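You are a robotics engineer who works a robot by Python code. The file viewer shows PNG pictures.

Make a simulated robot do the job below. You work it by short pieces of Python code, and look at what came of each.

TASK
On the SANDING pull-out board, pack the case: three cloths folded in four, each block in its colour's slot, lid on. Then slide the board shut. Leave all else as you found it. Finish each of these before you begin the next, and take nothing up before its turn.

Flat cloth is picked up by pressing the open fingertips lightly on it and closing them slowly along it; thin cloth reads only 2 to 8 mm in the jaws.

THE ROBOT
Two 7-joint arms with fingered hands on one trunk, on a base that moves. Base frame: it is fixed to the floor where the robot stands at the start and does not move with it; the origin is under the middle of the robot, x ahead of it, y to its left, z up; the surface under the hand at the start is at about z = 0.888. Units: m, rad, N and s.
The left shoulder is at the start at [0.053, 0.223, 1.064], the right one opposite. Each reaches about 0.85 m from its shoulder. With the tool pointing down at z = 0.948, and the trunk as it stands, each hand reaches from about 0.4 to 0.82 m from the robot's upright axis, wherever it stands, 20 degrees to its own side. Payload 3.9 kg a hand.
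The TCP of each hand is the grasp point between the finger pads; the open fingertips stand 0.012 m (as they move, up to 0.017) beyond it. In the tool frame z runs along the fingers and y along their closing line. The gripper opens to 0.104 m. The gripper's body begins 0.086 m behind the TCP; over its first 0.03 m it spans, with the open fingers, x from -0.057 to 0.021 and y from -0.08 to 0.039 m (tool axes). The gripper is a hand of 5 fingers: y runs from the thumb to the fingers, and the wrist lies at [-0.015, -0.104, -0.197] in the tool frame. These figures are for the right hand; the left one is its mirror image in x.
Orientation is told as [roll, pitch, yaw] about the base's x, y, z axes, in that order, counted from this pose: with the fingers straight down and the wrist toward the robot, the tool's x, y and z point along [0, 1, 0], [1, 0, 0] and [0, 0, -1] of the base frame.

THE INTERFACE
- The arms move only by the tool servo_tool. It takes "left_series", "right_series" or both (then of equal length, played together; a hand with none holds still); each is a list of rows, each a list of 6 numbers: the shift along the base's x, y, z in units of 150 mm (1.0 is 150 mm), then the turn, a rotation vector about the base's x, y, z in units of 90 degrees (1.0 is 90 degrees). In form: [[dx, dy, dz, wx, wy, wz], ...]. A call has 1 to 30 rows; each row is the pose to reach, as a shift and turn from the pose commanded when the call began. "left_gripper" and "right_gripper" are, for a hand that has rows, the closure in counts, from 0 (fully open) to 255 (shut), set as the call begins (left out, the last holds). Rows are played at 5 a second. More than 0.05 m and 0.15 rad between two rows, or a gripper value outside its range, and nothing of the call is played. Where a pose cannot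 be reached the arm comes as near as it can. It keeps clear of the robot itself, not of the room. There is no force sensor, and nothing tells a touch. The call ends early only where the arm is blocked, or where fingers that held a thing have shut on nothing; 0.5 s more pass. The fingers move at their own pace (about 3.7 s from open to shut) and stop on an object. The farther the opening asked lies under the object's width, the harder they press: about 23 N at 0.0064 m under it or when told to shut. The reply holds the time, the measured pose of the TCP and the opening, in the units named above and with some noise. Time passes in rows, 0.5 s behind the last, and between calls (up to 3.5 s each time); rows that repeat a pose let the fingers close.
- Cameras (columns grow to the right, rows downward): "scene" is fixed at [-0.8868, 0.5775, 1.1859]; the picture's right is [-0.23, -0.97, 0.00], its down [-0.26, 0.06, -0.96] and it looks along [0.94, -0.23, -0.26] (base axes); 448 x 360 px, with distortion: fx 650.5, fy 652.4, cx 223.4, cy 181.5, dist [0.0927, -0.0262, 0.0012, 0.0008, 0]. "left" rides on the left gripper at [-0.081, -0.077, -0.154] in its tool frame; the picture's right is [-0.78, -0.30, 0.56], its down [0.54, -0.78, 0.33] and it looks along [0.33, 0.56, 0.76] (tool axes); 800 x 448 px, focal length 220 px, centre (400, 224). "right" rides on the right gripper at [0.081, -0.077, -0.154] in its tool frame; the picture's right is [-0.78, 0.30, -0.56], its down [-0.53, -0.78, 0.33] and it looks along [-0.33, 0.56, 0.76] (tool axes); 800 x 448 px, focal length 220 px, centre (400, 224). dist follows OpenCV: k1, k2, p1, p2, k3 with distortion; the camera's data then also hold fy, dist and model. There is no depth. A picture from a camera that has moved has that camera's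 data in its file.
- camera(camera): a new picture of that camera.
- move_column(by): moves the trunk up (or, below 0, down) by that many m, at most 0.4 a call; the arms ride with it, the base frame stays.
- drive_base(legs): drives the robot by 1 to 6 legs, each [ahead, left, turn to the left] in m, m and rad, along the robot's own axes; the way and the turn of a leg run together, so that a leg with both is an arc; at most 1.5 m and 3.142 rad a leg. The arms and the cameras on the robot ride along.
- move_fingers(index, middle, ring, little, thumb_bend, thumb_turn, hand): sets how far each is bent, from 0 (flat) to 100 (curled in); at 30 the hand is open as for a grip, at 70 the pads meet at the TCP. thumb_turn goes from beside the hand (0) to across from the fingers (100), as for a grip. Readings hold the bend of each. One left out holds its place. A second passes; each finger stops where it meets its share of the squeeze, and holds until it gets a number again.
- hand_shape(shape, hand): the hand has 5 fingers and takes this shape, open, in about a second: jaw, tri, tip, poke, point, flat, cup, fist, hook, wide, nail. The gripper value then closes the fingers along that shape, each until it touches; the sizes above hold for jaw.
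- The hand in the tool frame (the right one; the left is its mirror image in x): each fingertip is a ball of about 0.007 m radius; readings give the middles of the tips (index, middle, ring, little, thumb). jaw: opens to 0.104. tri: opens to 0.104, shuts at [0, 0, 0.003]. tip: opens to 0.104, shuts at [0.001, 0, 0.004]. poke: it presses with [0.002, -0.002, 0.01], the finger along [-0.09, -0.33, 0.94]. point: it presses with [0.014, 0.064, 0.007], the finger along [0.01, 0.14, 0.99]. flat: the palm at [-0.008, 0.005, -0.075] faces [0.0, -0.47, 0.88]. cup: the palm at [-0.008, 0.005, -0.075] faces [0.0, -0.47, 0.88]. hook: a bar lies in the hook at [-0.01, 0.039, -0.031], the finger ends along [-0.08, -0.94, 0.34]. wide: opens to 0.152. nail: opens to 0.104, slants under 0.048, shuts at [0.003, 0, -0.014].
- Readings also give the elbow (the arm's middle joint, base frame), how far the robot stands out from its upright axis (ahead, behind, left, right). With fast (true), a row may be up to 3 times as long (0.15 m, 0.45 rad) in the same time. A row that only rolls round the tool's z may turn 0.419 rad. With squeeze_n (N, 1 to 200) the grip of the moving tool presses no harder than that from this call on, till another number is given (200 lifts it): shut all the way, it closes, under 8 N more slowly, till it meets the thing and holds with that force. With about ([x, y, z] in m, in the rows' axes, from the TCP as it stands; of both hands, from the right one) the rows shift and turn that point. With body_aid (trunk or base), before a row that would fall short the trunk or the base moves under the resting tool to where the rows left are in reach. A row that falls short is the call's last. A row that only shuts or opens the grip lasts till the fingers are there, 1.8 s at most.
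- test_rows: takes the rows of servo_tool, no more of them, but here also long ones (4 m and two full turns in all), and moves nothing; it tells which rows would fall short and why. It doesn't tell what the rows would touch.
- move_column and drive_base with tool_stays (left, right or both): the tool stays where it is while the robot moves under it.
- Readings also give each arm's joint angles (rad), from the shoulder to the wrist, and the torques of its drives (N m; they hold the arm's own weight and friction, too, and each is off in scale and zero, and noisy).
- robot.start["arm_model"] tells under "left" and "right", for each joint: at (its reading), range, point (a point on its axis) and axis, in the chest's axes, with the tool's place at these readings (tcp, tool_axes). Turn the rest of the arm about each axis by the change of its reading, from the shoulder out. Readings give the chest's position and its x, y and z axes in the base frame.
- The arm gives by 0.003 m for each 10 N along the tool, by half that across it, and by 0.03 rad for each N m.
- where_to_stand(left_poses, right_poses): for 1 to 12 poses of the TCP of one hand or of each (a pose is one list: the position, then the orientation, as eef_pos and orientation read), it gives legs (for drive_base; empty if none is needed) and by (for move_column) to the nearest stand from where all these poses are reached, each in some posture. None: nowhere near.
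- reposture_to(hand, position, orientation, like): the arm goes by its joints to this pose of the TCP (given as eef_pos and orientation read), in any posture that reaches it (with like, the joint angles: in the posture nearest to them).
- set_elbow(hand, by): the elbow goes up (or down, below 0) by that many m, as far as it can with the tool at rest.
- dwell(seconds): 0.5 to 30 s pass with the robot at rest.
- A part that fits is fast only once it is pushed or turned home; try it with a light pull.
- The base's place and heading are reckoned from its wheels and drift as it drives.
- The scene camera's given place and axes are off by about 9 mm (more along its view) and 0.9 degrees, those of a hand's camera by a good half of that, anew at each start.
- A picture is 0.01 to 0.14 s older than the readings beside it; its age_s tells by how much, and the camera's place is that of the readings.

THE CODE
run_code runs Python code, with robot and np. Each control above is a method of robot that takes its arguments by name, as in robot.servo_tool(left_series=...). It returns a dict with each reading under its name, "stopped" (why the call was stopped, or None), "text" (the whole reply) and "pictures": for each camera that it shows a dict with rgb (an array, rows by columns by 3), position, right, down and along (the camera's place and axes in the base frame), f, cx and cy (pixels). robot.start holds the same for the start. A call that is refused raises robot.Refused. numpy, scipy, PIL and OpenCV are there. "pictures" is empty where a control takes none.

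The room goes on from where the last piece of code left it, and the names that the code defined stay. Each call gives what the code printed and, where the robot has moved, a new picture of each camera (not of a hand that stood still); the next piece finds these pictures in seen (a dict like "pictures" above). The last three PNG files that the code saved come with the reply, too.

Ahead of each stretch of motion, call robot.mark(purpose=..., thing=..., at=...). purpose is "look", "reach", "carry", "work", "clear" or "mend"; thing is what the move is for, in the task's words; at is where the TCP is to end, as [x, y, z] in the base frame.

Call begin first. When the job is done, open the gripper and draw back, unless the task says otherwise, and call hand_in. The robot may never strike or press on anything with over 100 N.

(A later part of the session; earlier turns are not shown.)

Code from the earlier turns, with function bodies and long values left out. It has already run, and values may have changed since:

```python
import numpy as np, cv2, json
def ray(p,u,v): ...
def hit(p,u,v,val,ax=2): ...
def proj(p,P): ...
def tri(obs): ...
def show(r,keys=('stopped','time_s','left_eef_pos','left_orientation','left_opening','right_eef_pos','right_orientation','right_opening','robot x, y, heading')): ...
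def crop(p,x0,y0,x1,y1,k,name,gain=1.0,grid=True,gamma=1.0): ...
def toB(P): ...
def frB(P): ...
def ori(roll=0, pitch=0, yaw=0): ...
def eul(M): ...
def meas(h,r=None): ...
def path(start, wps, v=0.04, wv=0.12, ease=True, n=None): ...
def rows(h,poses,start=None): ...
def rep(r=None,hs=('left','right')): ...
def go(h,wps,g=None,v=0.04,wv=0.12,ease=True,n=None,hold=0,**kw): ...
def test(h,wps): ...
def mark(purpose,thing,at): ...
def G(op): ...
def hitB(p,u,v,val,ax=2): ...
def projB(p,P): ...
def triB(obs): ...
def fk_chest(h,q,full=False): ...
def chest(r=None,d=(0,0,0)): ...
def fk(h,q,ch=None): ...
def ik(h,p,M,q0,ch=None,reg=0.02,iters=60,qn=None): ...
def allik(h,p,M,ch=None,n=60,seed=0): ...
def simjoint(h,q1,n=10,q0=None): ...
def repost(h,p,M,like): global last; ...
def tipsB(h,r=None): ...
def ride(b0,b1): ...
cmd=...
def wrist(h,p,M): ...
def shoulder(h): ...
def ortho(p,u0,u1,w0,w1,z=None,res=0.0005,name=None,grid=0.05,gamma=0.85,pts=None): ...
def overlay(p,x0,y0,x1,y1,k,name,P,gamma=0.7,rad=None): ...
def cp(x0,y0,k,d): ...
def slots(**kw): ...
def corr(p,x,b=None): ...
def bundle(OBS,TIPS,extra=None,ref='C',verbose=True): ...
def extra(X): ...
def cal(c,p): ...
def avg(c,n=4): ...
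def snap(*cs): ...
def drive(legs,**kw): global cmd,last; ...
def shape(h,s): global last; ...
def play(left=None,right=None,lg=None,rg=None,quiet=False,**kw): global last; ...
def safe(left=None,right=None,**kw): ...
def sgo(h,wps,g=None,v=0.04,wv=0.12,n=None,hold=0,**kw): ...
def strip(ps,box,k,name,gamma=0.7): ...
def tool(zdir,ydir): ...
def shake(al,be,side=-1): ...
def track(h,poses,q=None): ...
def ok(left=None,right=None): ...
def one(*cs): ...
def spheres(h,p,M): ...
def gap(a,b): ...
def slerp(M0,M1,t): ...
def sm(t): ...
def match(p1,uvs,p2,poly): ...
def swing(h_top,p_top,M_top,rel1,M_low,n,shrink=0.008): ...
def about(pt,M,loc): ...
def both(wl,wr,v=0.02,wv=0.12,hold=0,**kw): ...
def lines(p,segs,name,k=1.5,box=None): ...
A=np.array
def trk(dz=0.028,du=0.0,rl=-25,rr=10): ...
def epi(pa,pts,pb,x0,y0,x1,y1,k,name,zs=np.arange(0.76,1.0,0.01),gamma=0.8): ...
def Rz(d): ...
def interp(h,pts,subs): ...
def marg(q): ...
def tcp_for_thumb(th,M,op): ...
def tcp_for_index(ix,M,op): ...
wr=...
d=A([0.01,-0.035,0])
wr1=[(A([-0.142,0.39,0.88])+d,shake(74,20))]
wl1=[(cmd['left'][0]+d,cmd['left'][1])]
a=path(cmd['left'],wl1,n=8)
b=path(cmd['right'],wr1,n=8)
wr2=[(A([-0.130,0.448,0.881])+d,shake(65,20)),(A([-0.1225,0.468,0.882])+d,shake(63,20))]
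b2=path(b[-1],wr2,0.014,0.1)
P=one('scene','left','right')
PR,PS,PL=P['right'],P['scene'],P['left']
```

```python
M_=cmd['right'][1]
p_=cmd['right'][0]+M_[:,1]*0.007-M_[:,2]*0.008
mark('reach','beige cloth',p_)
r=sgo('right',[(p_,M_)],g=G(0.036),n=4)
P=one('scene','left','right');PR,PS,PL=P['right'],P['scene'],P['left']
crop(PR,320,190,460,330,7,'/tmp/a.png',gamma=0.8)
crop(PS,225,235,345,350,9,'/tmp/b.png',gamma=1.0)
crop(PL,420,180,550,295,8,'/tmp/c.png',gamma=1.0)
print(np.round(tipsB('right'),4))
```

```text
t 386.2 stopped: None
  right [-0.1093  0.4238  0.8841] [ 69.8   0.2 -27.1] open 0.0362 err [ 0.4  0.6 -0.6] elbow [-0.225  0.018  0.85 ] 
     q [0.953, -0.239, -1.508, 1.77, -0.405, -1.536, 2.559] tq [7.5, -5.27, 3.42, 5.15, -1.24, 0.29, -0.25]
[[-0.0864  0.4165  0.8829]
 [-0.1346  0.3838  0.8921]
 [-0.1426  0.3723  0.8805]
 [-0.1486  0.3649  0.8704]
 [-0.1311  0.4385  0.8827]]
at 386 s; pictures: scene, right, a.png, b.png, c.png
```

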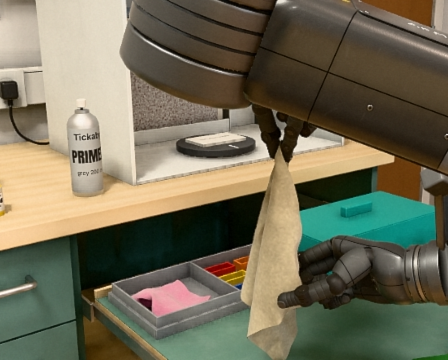

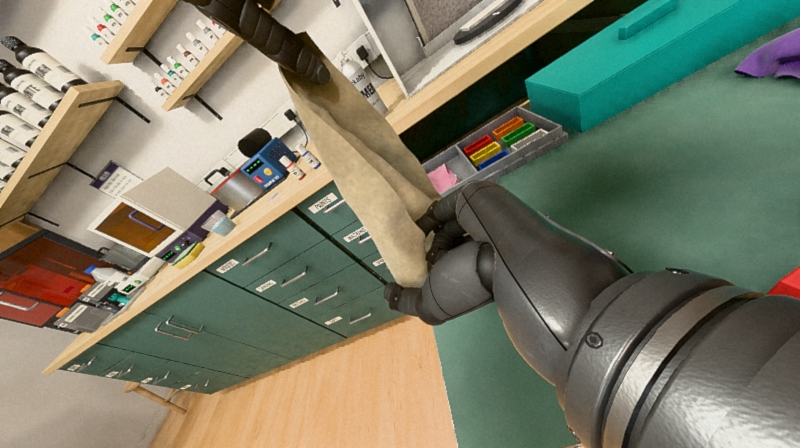

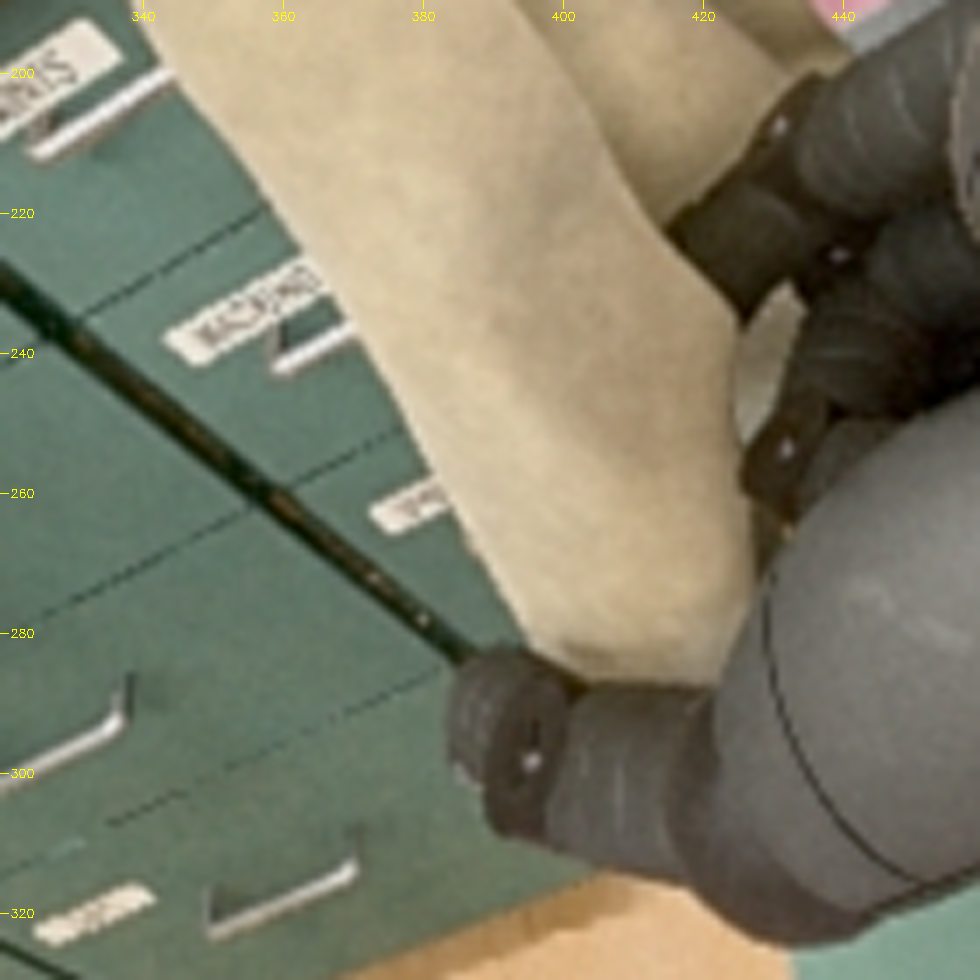

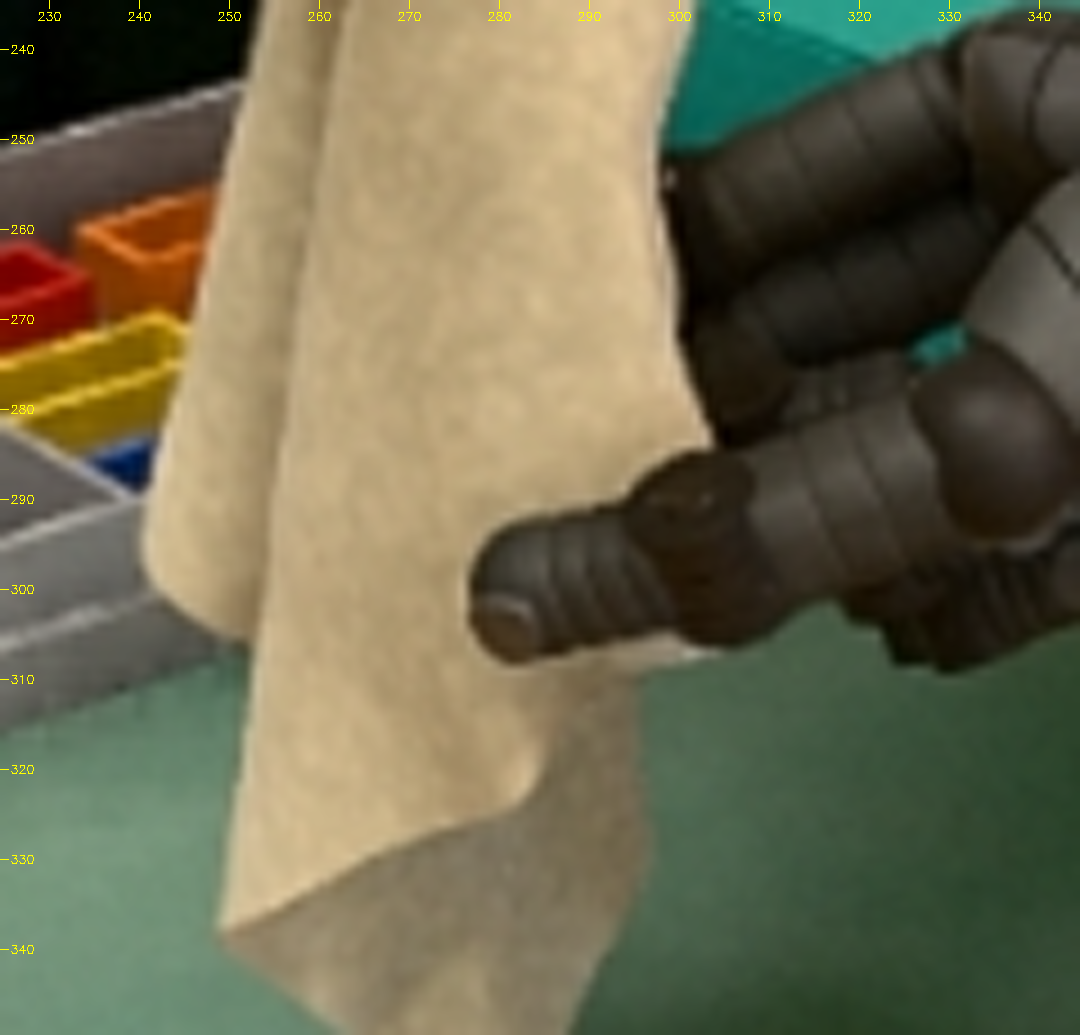

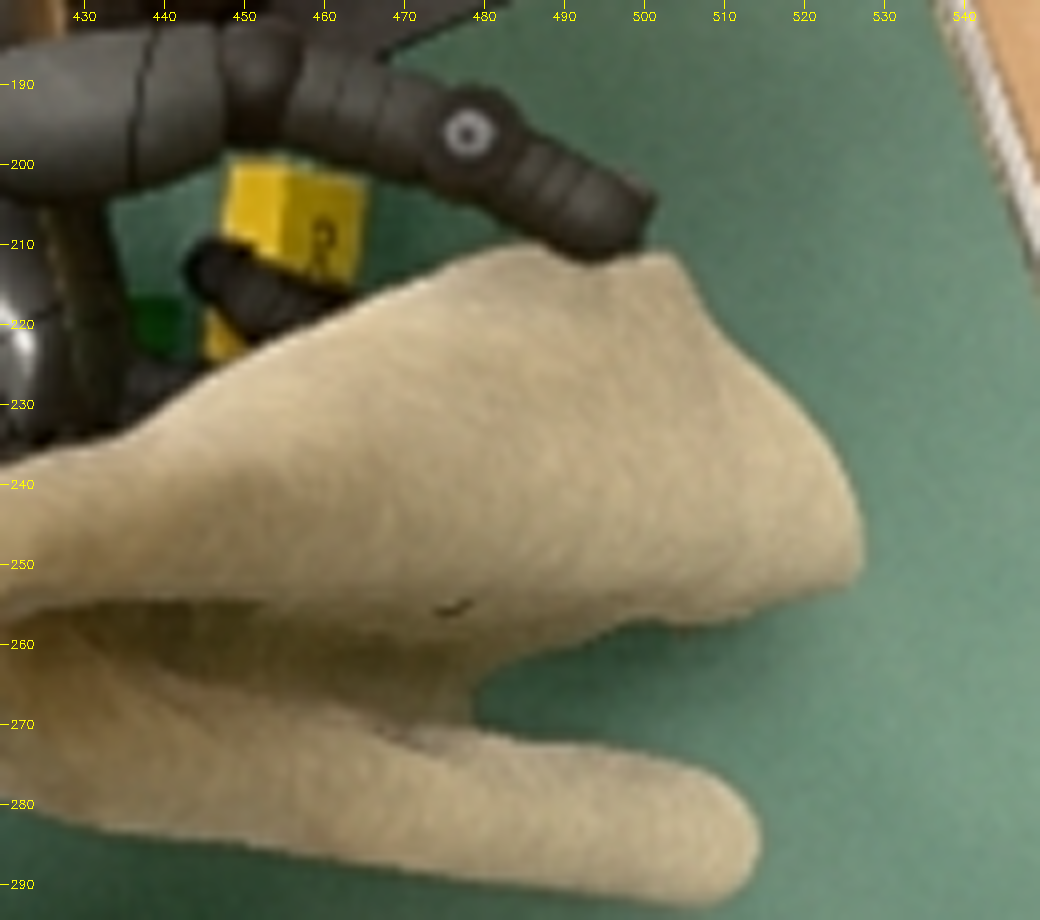

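```python
P=one('scene','left','right');PR,PS,PL=P['right'],P['scene'],P['left']
print('kink',triB([(PR,425,236),(PS,303,282)]))
print('low',triB([(PL,503,212),(PS,283,322)]))
print('ridge',triB([(PL,527,250),(PS,249,338)]))
for u_ in(-0.13,-0.12,-0.11): print(u_,np.round(hitB(PS,305,307,u_,0),4),np.round(hitB(PS,303,282,u_,0),4))
crop(PR,360,200,460,310,9,'/tmp/a.png',gamma=0.8)
crop(PS,245,255,335,345,11,'/tmp/b.png',gamma=1.0)
```

```text
kink (array([-0.1079,  0.3929,  0.89  ]), array([8.7, 6.5]))
low (array([-0.1314,  0.4381,  0.8575]), array([1.3, 1.5]))
ridge (array([-0.077 ,  0.4428,  0.8167]), array([0.6, 0.6]))
-0.13 [-0.13    0.4038  0.8649] [-0.13    0.4069  0.8953]
-0.12 [-0.12    0.3949  0.8583] [-0.12    0.398   0.8894]
-0.11 [-0.11    0.386   0.8518] [-0.11    0.3892  0.8834]
at 388 s; pictures: a.png, b.png
```

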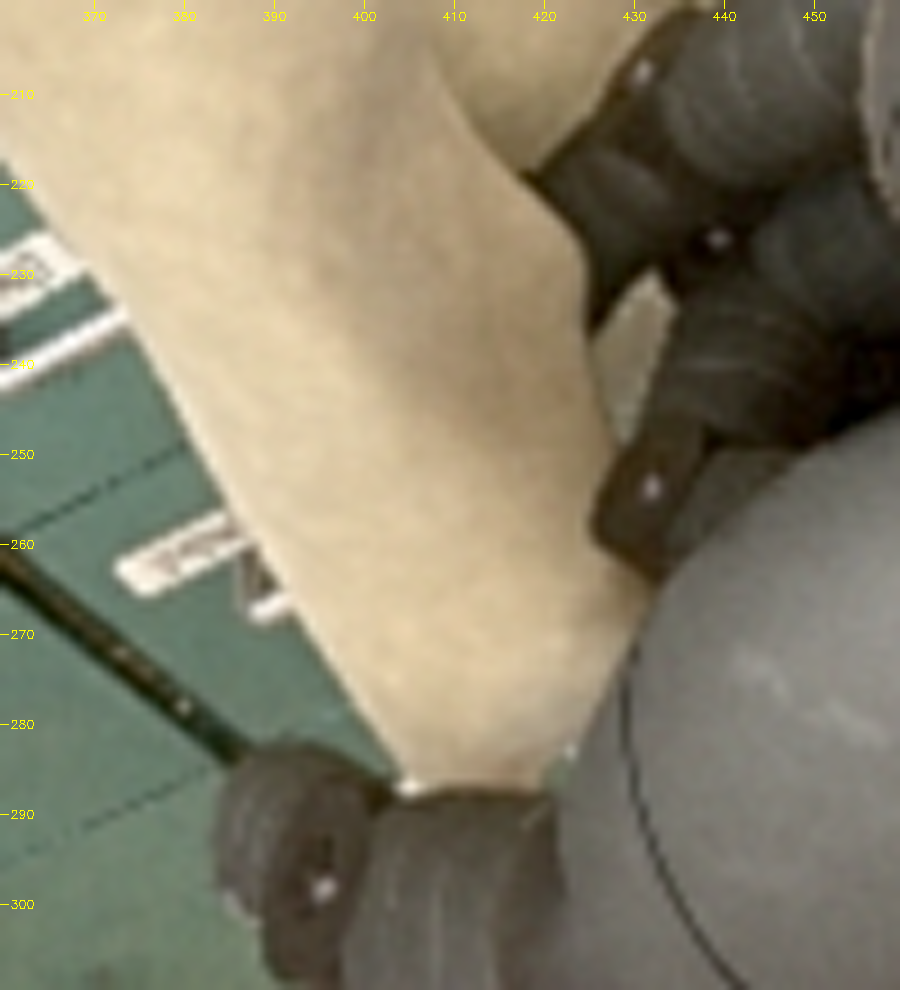

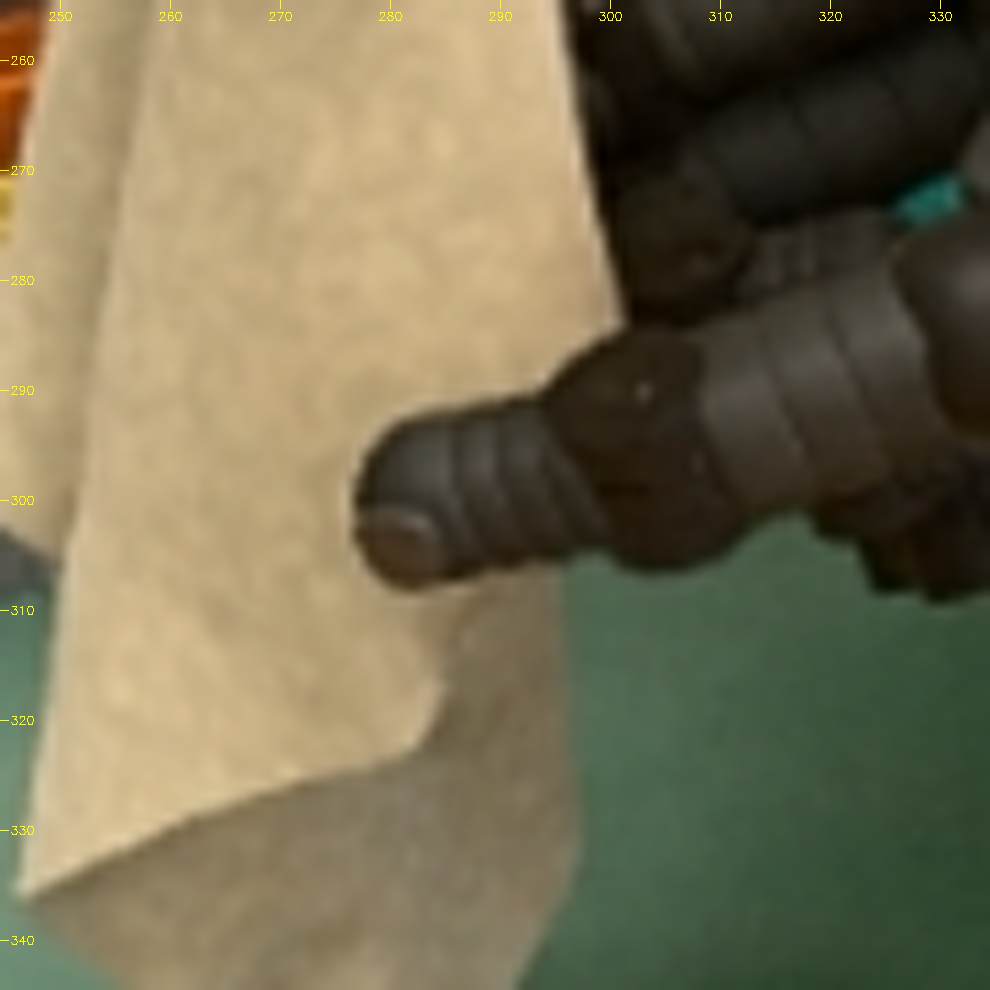

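```python
p_=A([-0.1155,0.411,0.877])
mark('reach','beige cloth',p_)
r=sgo('right',[(p_,cmd['right'][1])],g=255,n=4,hold=5,squeeze_n=12)
t_=tipsB('right');print('tipgap',np.linalg.norm(t_[0]-t_[4]))
P=one('scene','left','right');PR,PS,PL=P['right'],P['scene'],P['left']
crop(PR,340,190,460,320,8,'/tmp/a.png',gamma=0.8)
crop(PS,235,235,355,345,9,'/tmp/b.png',gamma=1.0)
```

```text
t 390.0 stopped: None
  right [-0.1147  0.4112  0.8766] [ 69.8   0.2 -27.1] open 0.0 err [ 0.8  0.2 -0.4] elbow [-0.227  0.006  0.843] 
     q [0.934, -0.202, -1.524, 1.815, -0.424, -1.545, 2.56] tq [7.91, -5.36, 3.1, 4.63, -1.15, 0.35, -0.21]
tipgap 0.010830050784737803
at 390 s; pictures: scene, right, a.png, b.png
```

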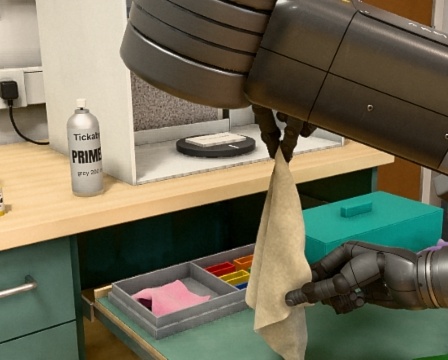

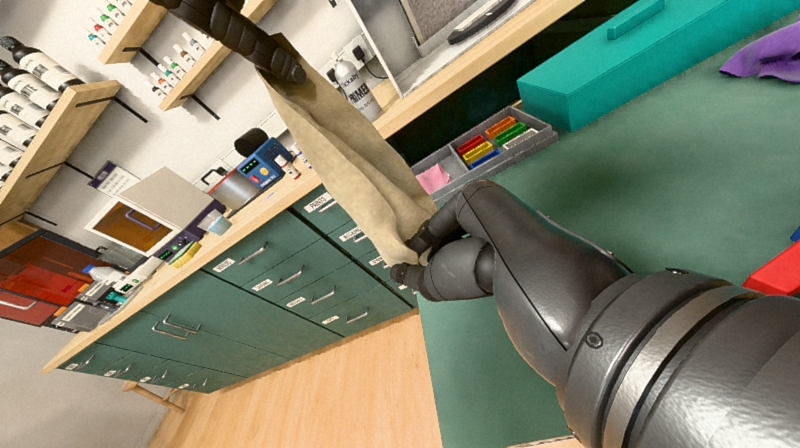

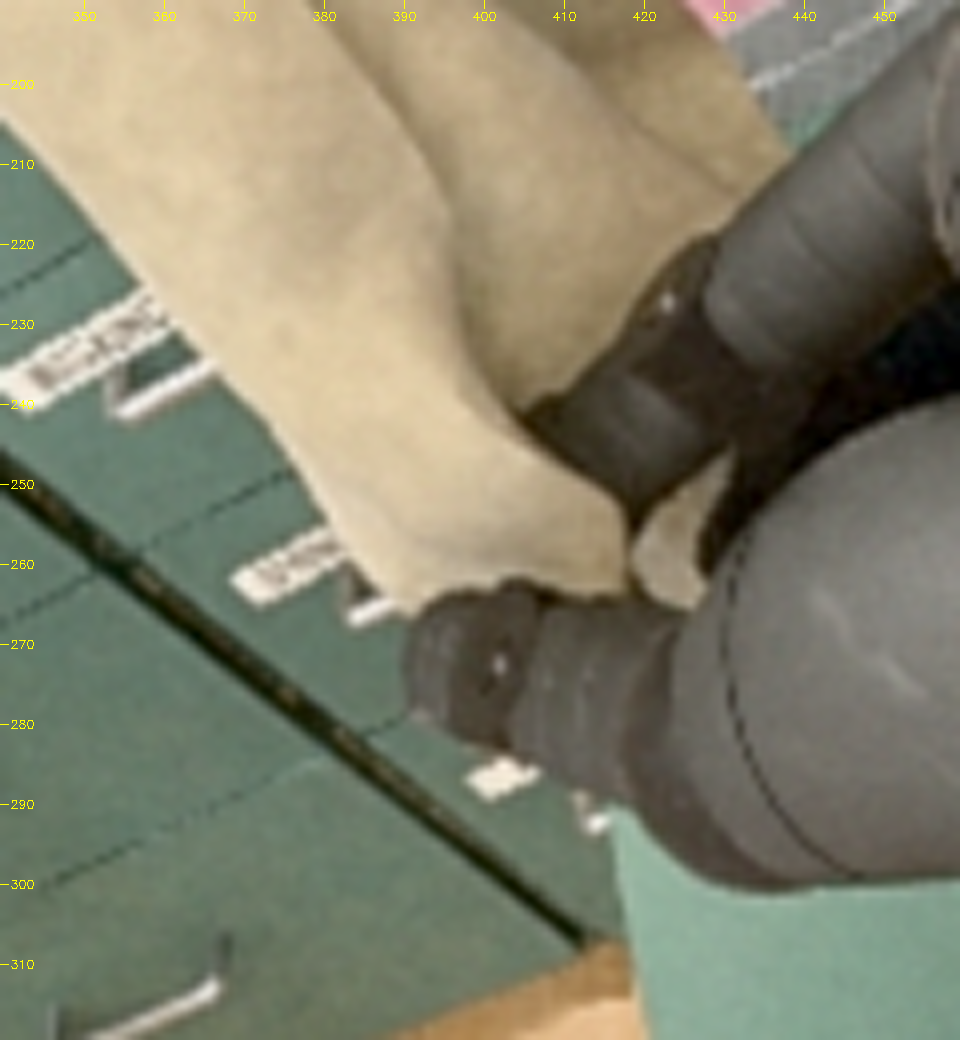

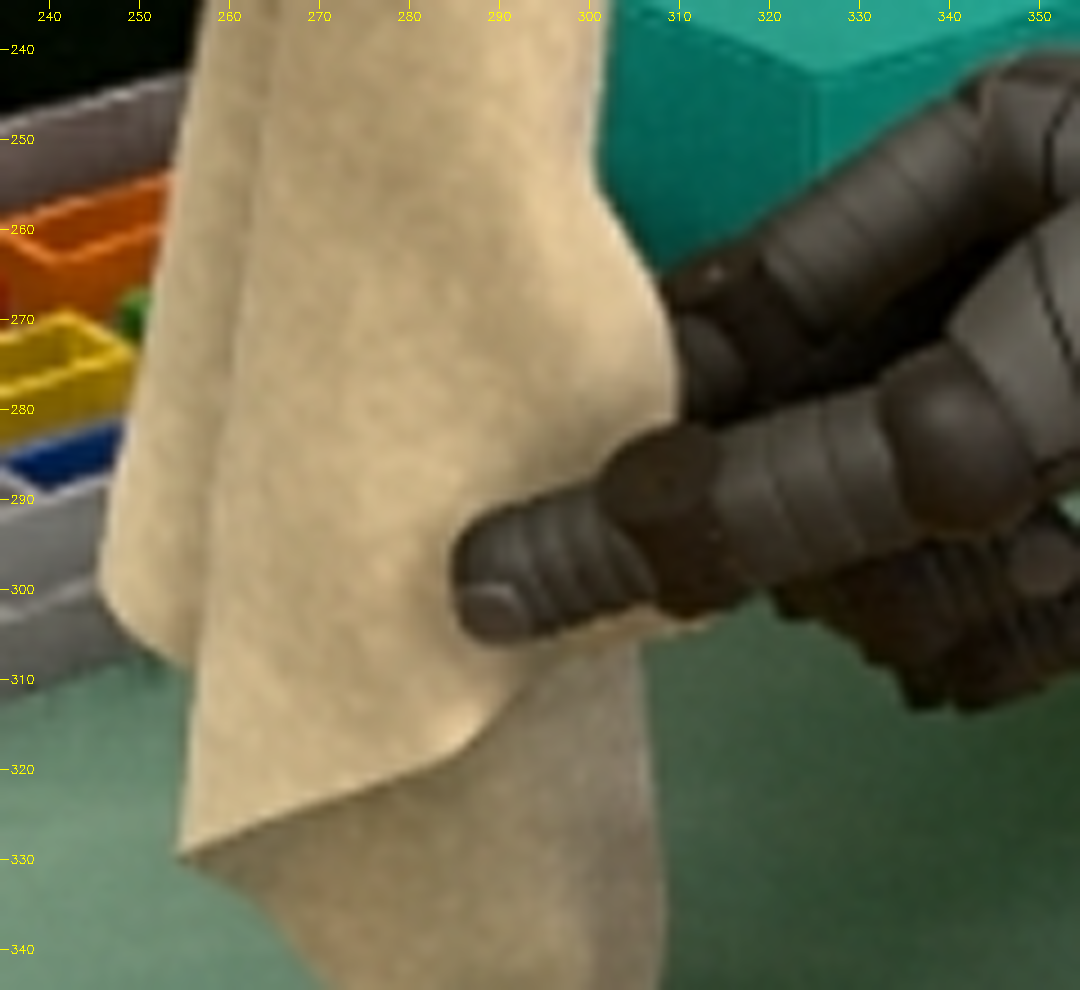

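```python
S=swing('left',[-0.09,0.495,0.99],ori(-14,0,-25),[0,-0.16,0],ori(12,0,25),26,shrink=0.01)
print(min(gap(x,y) for x,y in zip(S['left'],S['right'])),ok(**S))
print([round(float(np.linalg.norm(x[0]-y[0])),3) for x,y in zip(S['left'],S['right'])])
```

```text
0.08885959400773197 OK
[0.159, 0.158, 0.157, 0.156, 0.155, 0.154, 0.153, 0.152, 0.151, 0.15, 0.15, 0.15, 0.15, 0.15, 0.15, 0.151, 0.152, 0.153, 0.154, 0.155, 0.156, 0.157, 0.158, 0.159, 0.159, 0.16]
at 391 s; pictures: scene
```

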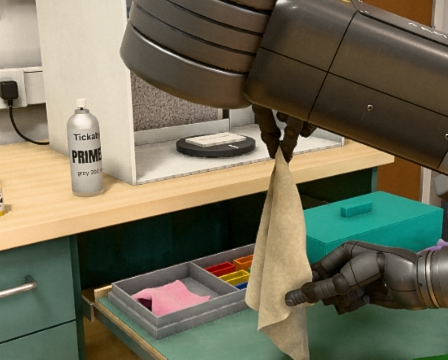

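```python
mark('work','beige cloth',[-0.09,0.335,0.99])
r=safe(**S)
P=one('scene','left','right');PR,PS,PL=P['right'],P['scene'],P['left']
for h in('left','right'):
    t_=tipsB(h);print(h,'tipgap',np.linalg.norm(t_[0]-t_[4]))
crop(PR,230,110,480,360,4,'/tmp/a.png',gamma=0.9)
crop(PL,330,110,580,360,4,'/tmp/b.png',gamma=1.0)
```

```text
t 397.6 stopped: None
  left [-0.0896  0.4941  0.9904] [-13.8  -0.1 -25. ] open 0.0 err [ 0.4 -0.9  0.4] elbow [-0.425  0.695  1.078] 
     q [-0.431, 1.592, 0.951, 1.963, 1.934, -1.25, 0.084] tq [10.05, 9.17, 8.45, -1.16, 0.23, 0.53, -0.03]
  right [-0.0897  0.3356  0.9895] [11.8  0.  24.8] open 0.0 err [ 0.3  0.6 -0.5] elbow [-0.126 -0.05   1.097] 
     q [1.799, -0.031, -1.281, 1.709, 1.114, -1.489, 1.342] tq [11.66, 0.12, 4.48, 0.26, -0.77, 0.26, -0.11]
left tipgap 0.011199107107265254
right tipgap 0.012021231218140705
at 398 s; pictures: scene, right, left, a.png, b.png
```

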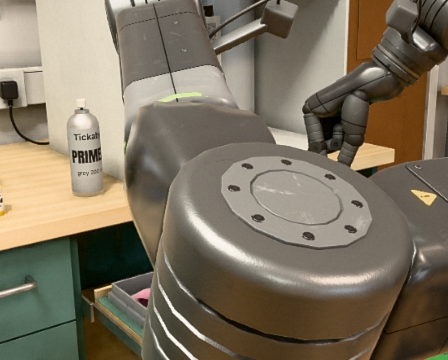

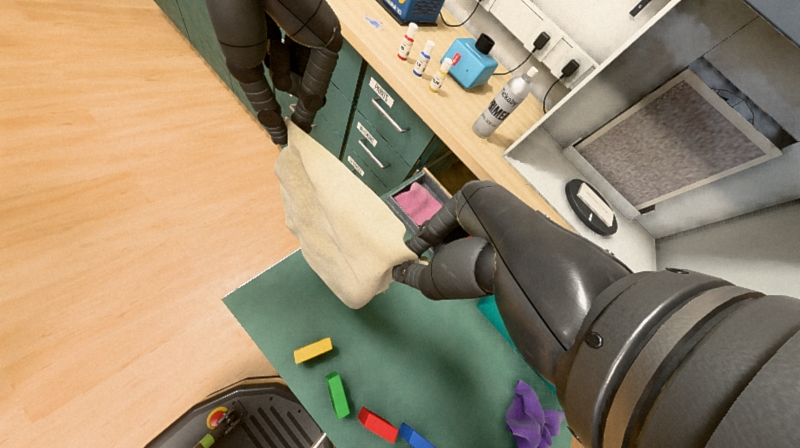

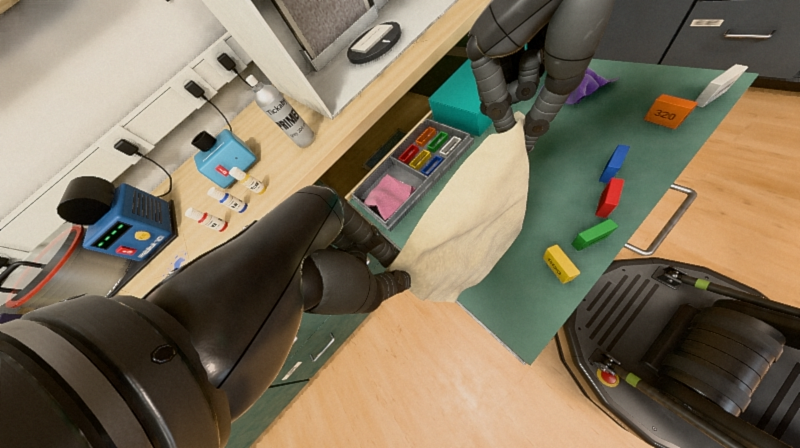

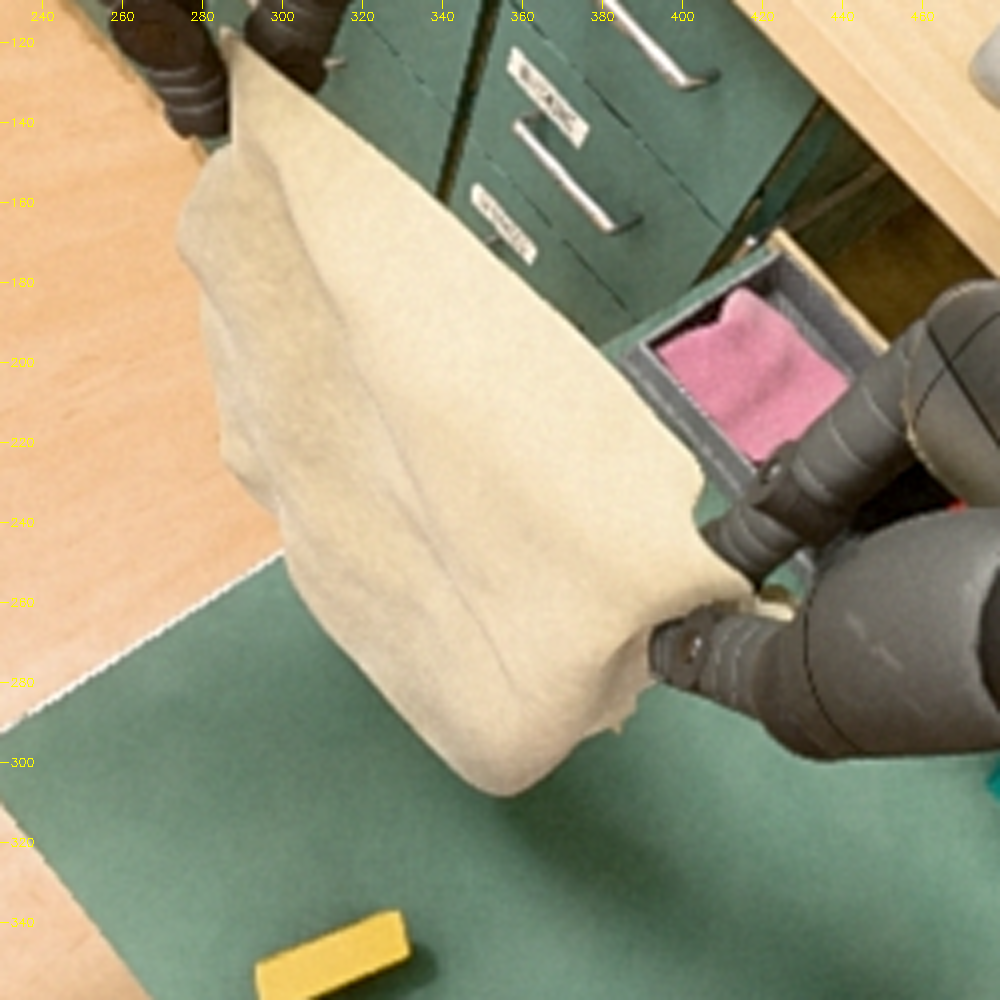

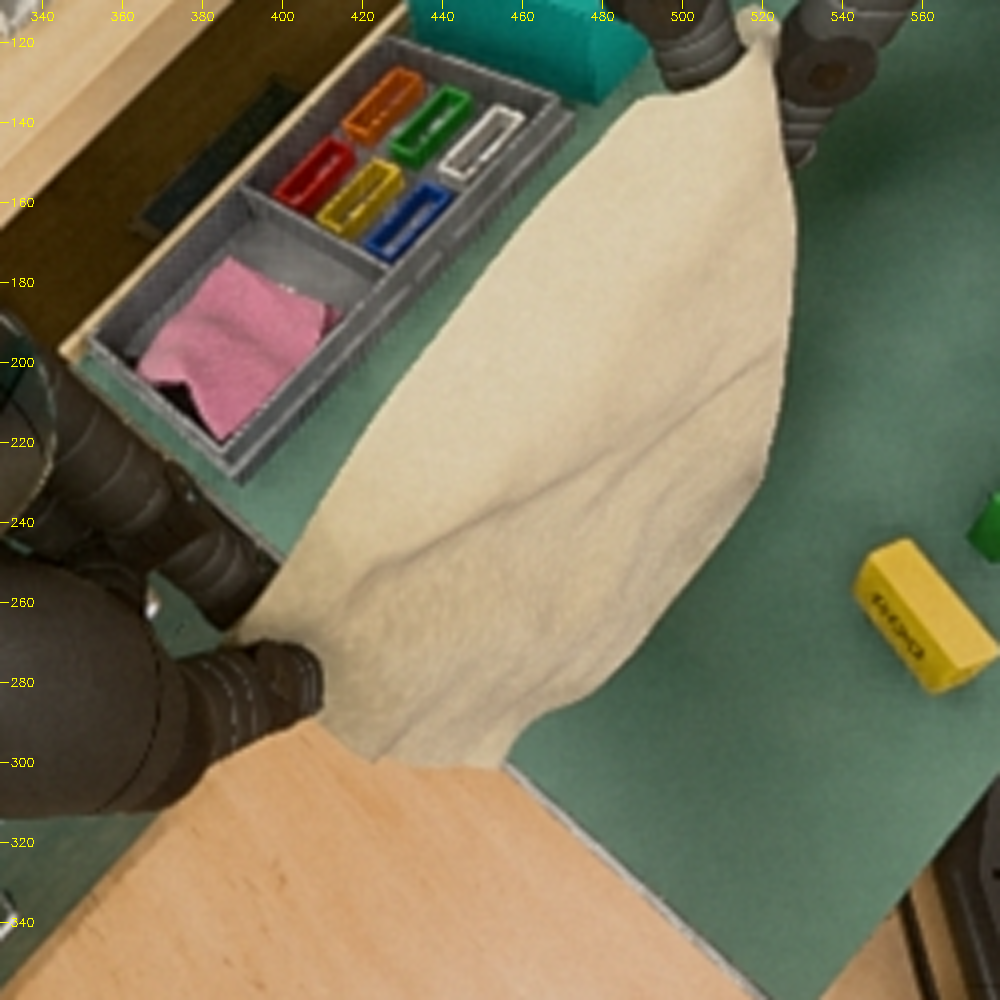

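```python
P=one('left','right');PR,PL=P['right'],P['left']
print('kink',triB([(PR,404,226),(PL,489,134)]))
epi(PR,[(345,165),(380,197),(404,226),(355,308),(384,292),(302,255),(285,224)],PL,370,110,560,320,5,'/tmp/a.png',zs=np.arange(0.78,1.03,0.02),gamma=1.2)
print(np.round(tipsB('left')[[0,4]],4),np.round(tipsB('right')[[0,4]],4))
```

```text
kink (array([-0.0778,  0.3586,  1.0135]), array([0.5, 0.4]))
[[-0.0868  0.4895  0.9871]
 [-0.0956  0.4965  0.9871]] [[-0.0885  0.3407  0.9858]
 [-0.0971  0.3323  0.985 ]]
at 398 s; pictures: a.png
```

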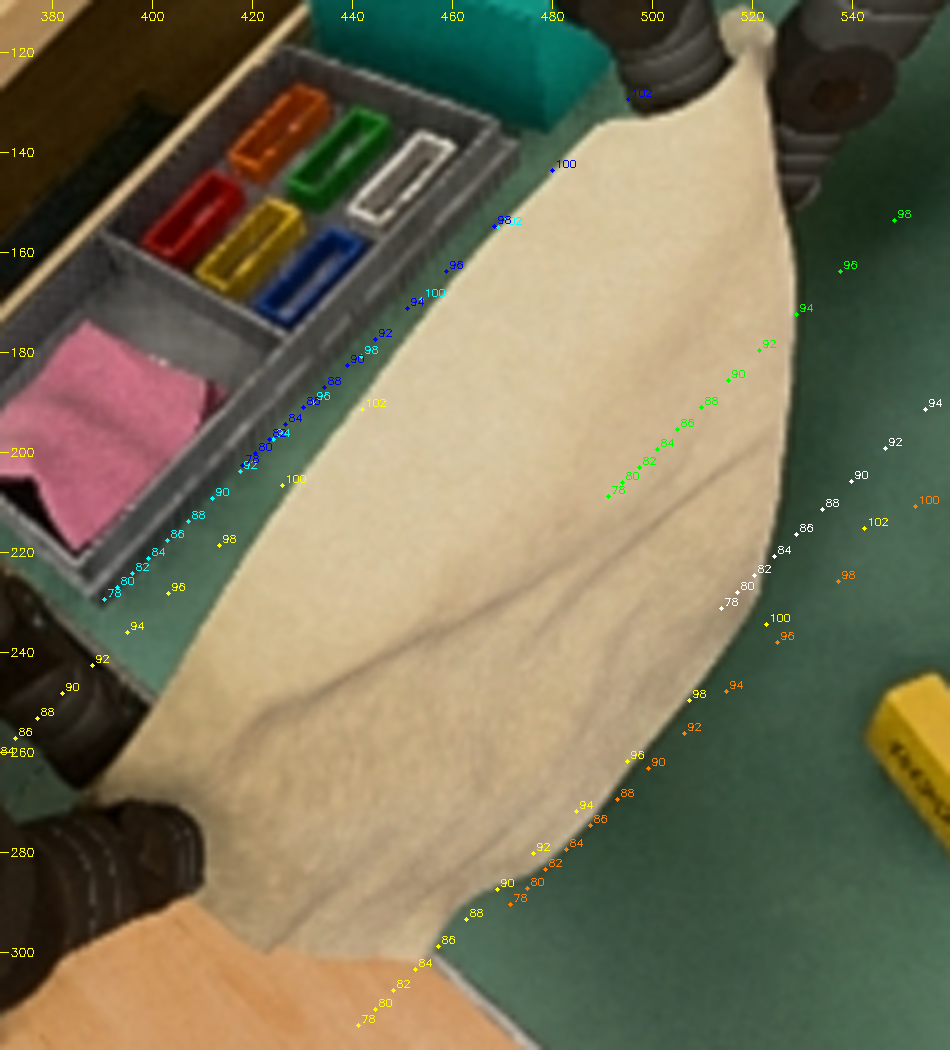

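```python
crop(PR,280,325,450,448,7,'/tmp/a.png',gamma=0.9)
crop(PL,530,130,650,295,7,'/tmp/b.png',gamma=0.9)
print(np.round(hitB(PR,355,308,0.83),3),np.round(hitB(PR,302,255,0.83),3))
```

```text
[-0.105  0.326  0.83 ] [-0.114  0.433  0.83 ]
at 398 s; pictures: a.png, b.png
```

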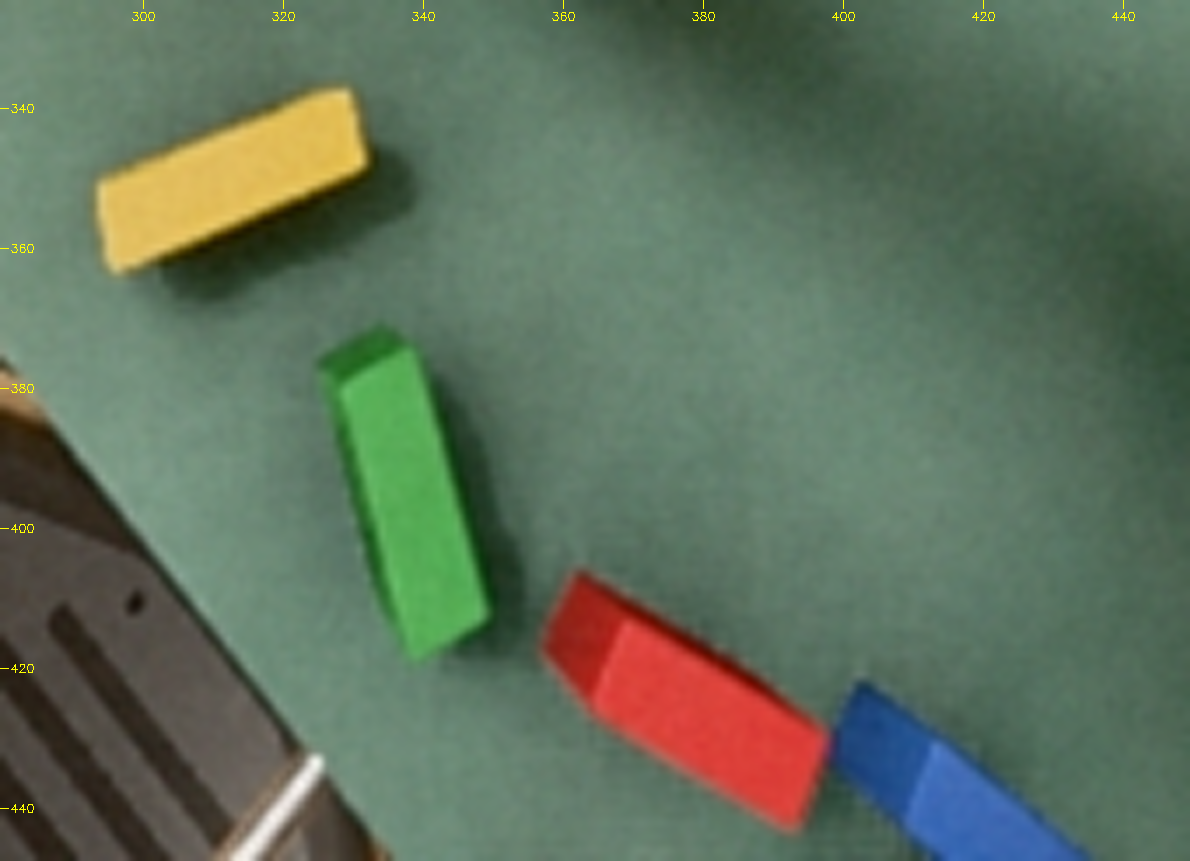

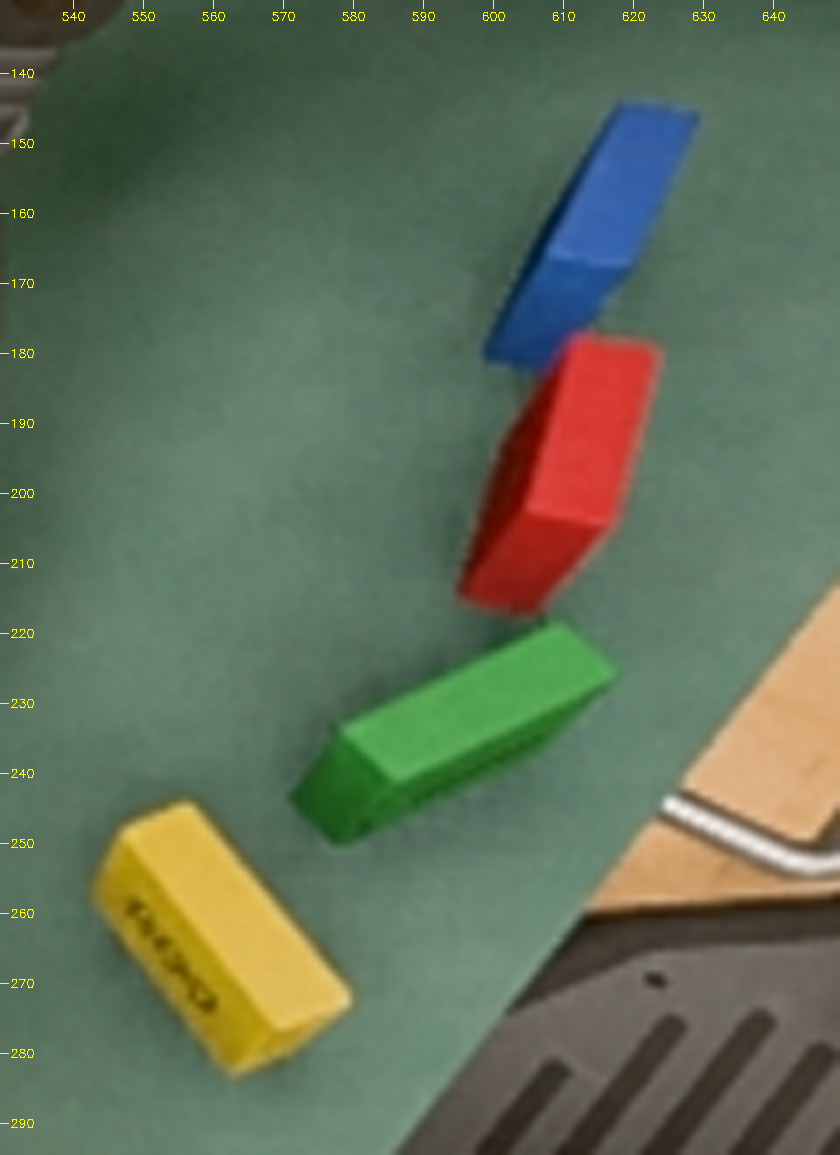

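```python
BK={}
BK['yellow']=[triB([(PR,*a_),(PL,*b_)]) for a_,b_ in [((329.5,336.5),(547,248)),((332.5,348.5),(556.5,243.5)),((295.5,364),(580,272)),((293,350.5),(569.5,277.5))]]
BK['green']=[triB([(PR,*a_),(PL,*b_)]) for a_,b_ in [((338.5,373.7),(578,234)),((349.7,412.5),(609.3,218.3)),((338.7,419),(617.7,225.7)),((328,379.5),(586,241.3))]]
BK['red']=[triB([(PR,*a_),(PL,*b_)]) for a_,b_ in [((369.5,412.5),(604.7,203)),((398.3,430),(611.7,177.3)),((393.5,443.7),(624,179)),((364,426.5),(617.3,204.7))]]
for k,v in BK.items():
    c=A([x[0] for x in v]);print(k,np.round(c,4).tolist(),np.round(c.mean(0),4),[np.round(x[1].max(),1) for x in v],np.round([np.linalg.norm(c[i]-c[(i+1)%4]) for i in range(4)],4))
BP=[]
for k,v in BK.items():
    c=A([x[0] for x in v])
    for s_ in np.linspace(0,1,6):
        BP+= [c[0]*(1-s_)+c[3]*s_,c[1]*(1-s_)+c[2]*s_,c[0]*(1-s_)+c[1]*s_,c[3]*(1-s_)+c[2]*s_]
BP=A(BP)
def bclear(h,poses):
    m=9
    for p,M in poses:
        C,R_=spheres(h,p,M);m=min(m,(np.linalg.norm(C[:,None]-BP[None],axis=2)-R_[:,None]).min())
    return round(float(m),4)
def drape(pts,wL,wR,rl=(-14,-25),rr=(12,25),subs=None):
    L_=[(A([u,wL,z]),ori(rl[0],p,rl[1])) for u,z,p in pts];R_=[(A([u,wR,z]),ori(rr[0],p,rr[1])) for u,z,p in pts]
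    return L_,R_
fw=[(-0.065,0.91,-25),(-0.05,0.885,-25),(-0.015,0.866,-25),(0.025,0.838,-25),(0.06,0.80,-28)]
bw=[(0.04,0.794,-32),(0.01,0.784,-36),(-0.02,0.768,-38),(-0.045,0.751,-38)]
l1,r1=drape(fw,0.499,0.335);l2,r2=drape(bw,0.499,0.335)
a=path(cmd['left'],l1,0.02);b=path(cmd['right'],r1,n=len(a));a2=path(a[-1],l2,0.016);b2=path(b[-1],r2,n=len(a2))
print(len(a),len(a2),ok(left=a+a2,right=b+b2),bclear('right',b+b2),min(gap(x,y) for x,y in zip(a+a2,b+b2)))
C,R_=spheres('right',*b2[-1]);print(np.round(C[:,2]-R_,3))
```

```text
yellow [[-0.1466, 0.3187, 0.778], [-0.1527, 0.3026, 0.7737], [-0.1978, 0.3242, 0.7751], [-0.1914, 0.3402, 0.7769]] [-0.1721  0.3214  0.7759] [np.float64(0.3), np.float64(0.6), np.float64(1.1), np.float64(0.4)] [0.0178 0.0501 0.0173 0.0498]
green [[-0.1667, 0.2711, 0.7725], [-0.185, 0.2242, 0.772], [-0.1986, 0.2312, 0.7739], [-0.1805, 0.2771, 0.7747]] [-0.1827  0.2509  0.7733] [np.float64(0.7), np.float64(0.8), np.float64(1.0), np.float64(0.9)] [0.0503 0.0154 0.0493 0.0153]
red [[-0.1676, 0.2013, 0.7704], [-0.1534, 0.1537, 0.7724], [-0.1682, 0.1496, 0.7728], [-0.1823, 0.1967, 0.7714]] [-0.1679  0.1753  0.7717] [np.float64(0.3), np.float64(0.8), np.float64(1.0), np.float64(0.9)] [0.0498 0.0153 0.0491 0.0154]
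14 9 OK 0.0128 0.09609936209689537
[0.741 0.772 0.747 0.78  0.762 0.773 0.781 0.781 0.808 0.819]
at 398 s; pictures: scene
```

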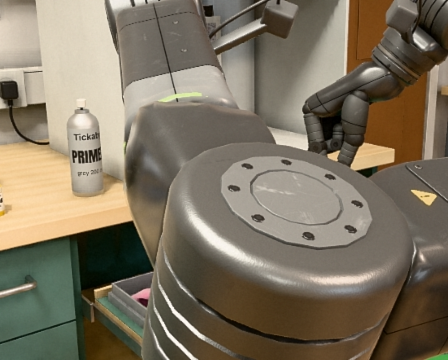

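```python
mark('work','beige cloth',[0.06,0.335,0.80])
r=safe(left=a,right=b)
P=one('left','right');PR,PL=P['right'],P['left']
crop(PR,250,150,500,400,4,'/tmp/a.png',gamma=1.0)
crop(PL,340,130,620,400,4,'/tmp/b.png',gamma=1.0)
ortho(PL,-0.15,0.15,0.27,0.57,z=0.735,res=0.0004,name='/tmp/c.png')
```

```text
t 401.7 stopped: None
  left [0.06   0.4976 0.7996] [-13.9 -28.  -24.8] open 0.0 err [-0.  -1.4 -0.4] elbow [-0.381  0.636  0.89 ] 
     q [0.41, 0.969, -0.154, 1.56, 1.758, -0.771, -0.627] tq [15.86, 10.04, 7.92, 5.54, 0.51, 0.58, -0.08]
  right [0.06   0.335  0.7997] [ 12.  -27.8  25.1] open 0.0 err [ 0.  -0.  -0.3] elbow [-0.138 -0.087  0.97 ] 
     q [1.426, 0.084, -1.677, 1.496, 0.154, -0.833, 1.583] tq [12.32, -1.71, 4.64, 2.24, -0.95, 0.26, -0.11]
at 402 s; pictures: scene, right, left, a.png, b.png, c.png
```

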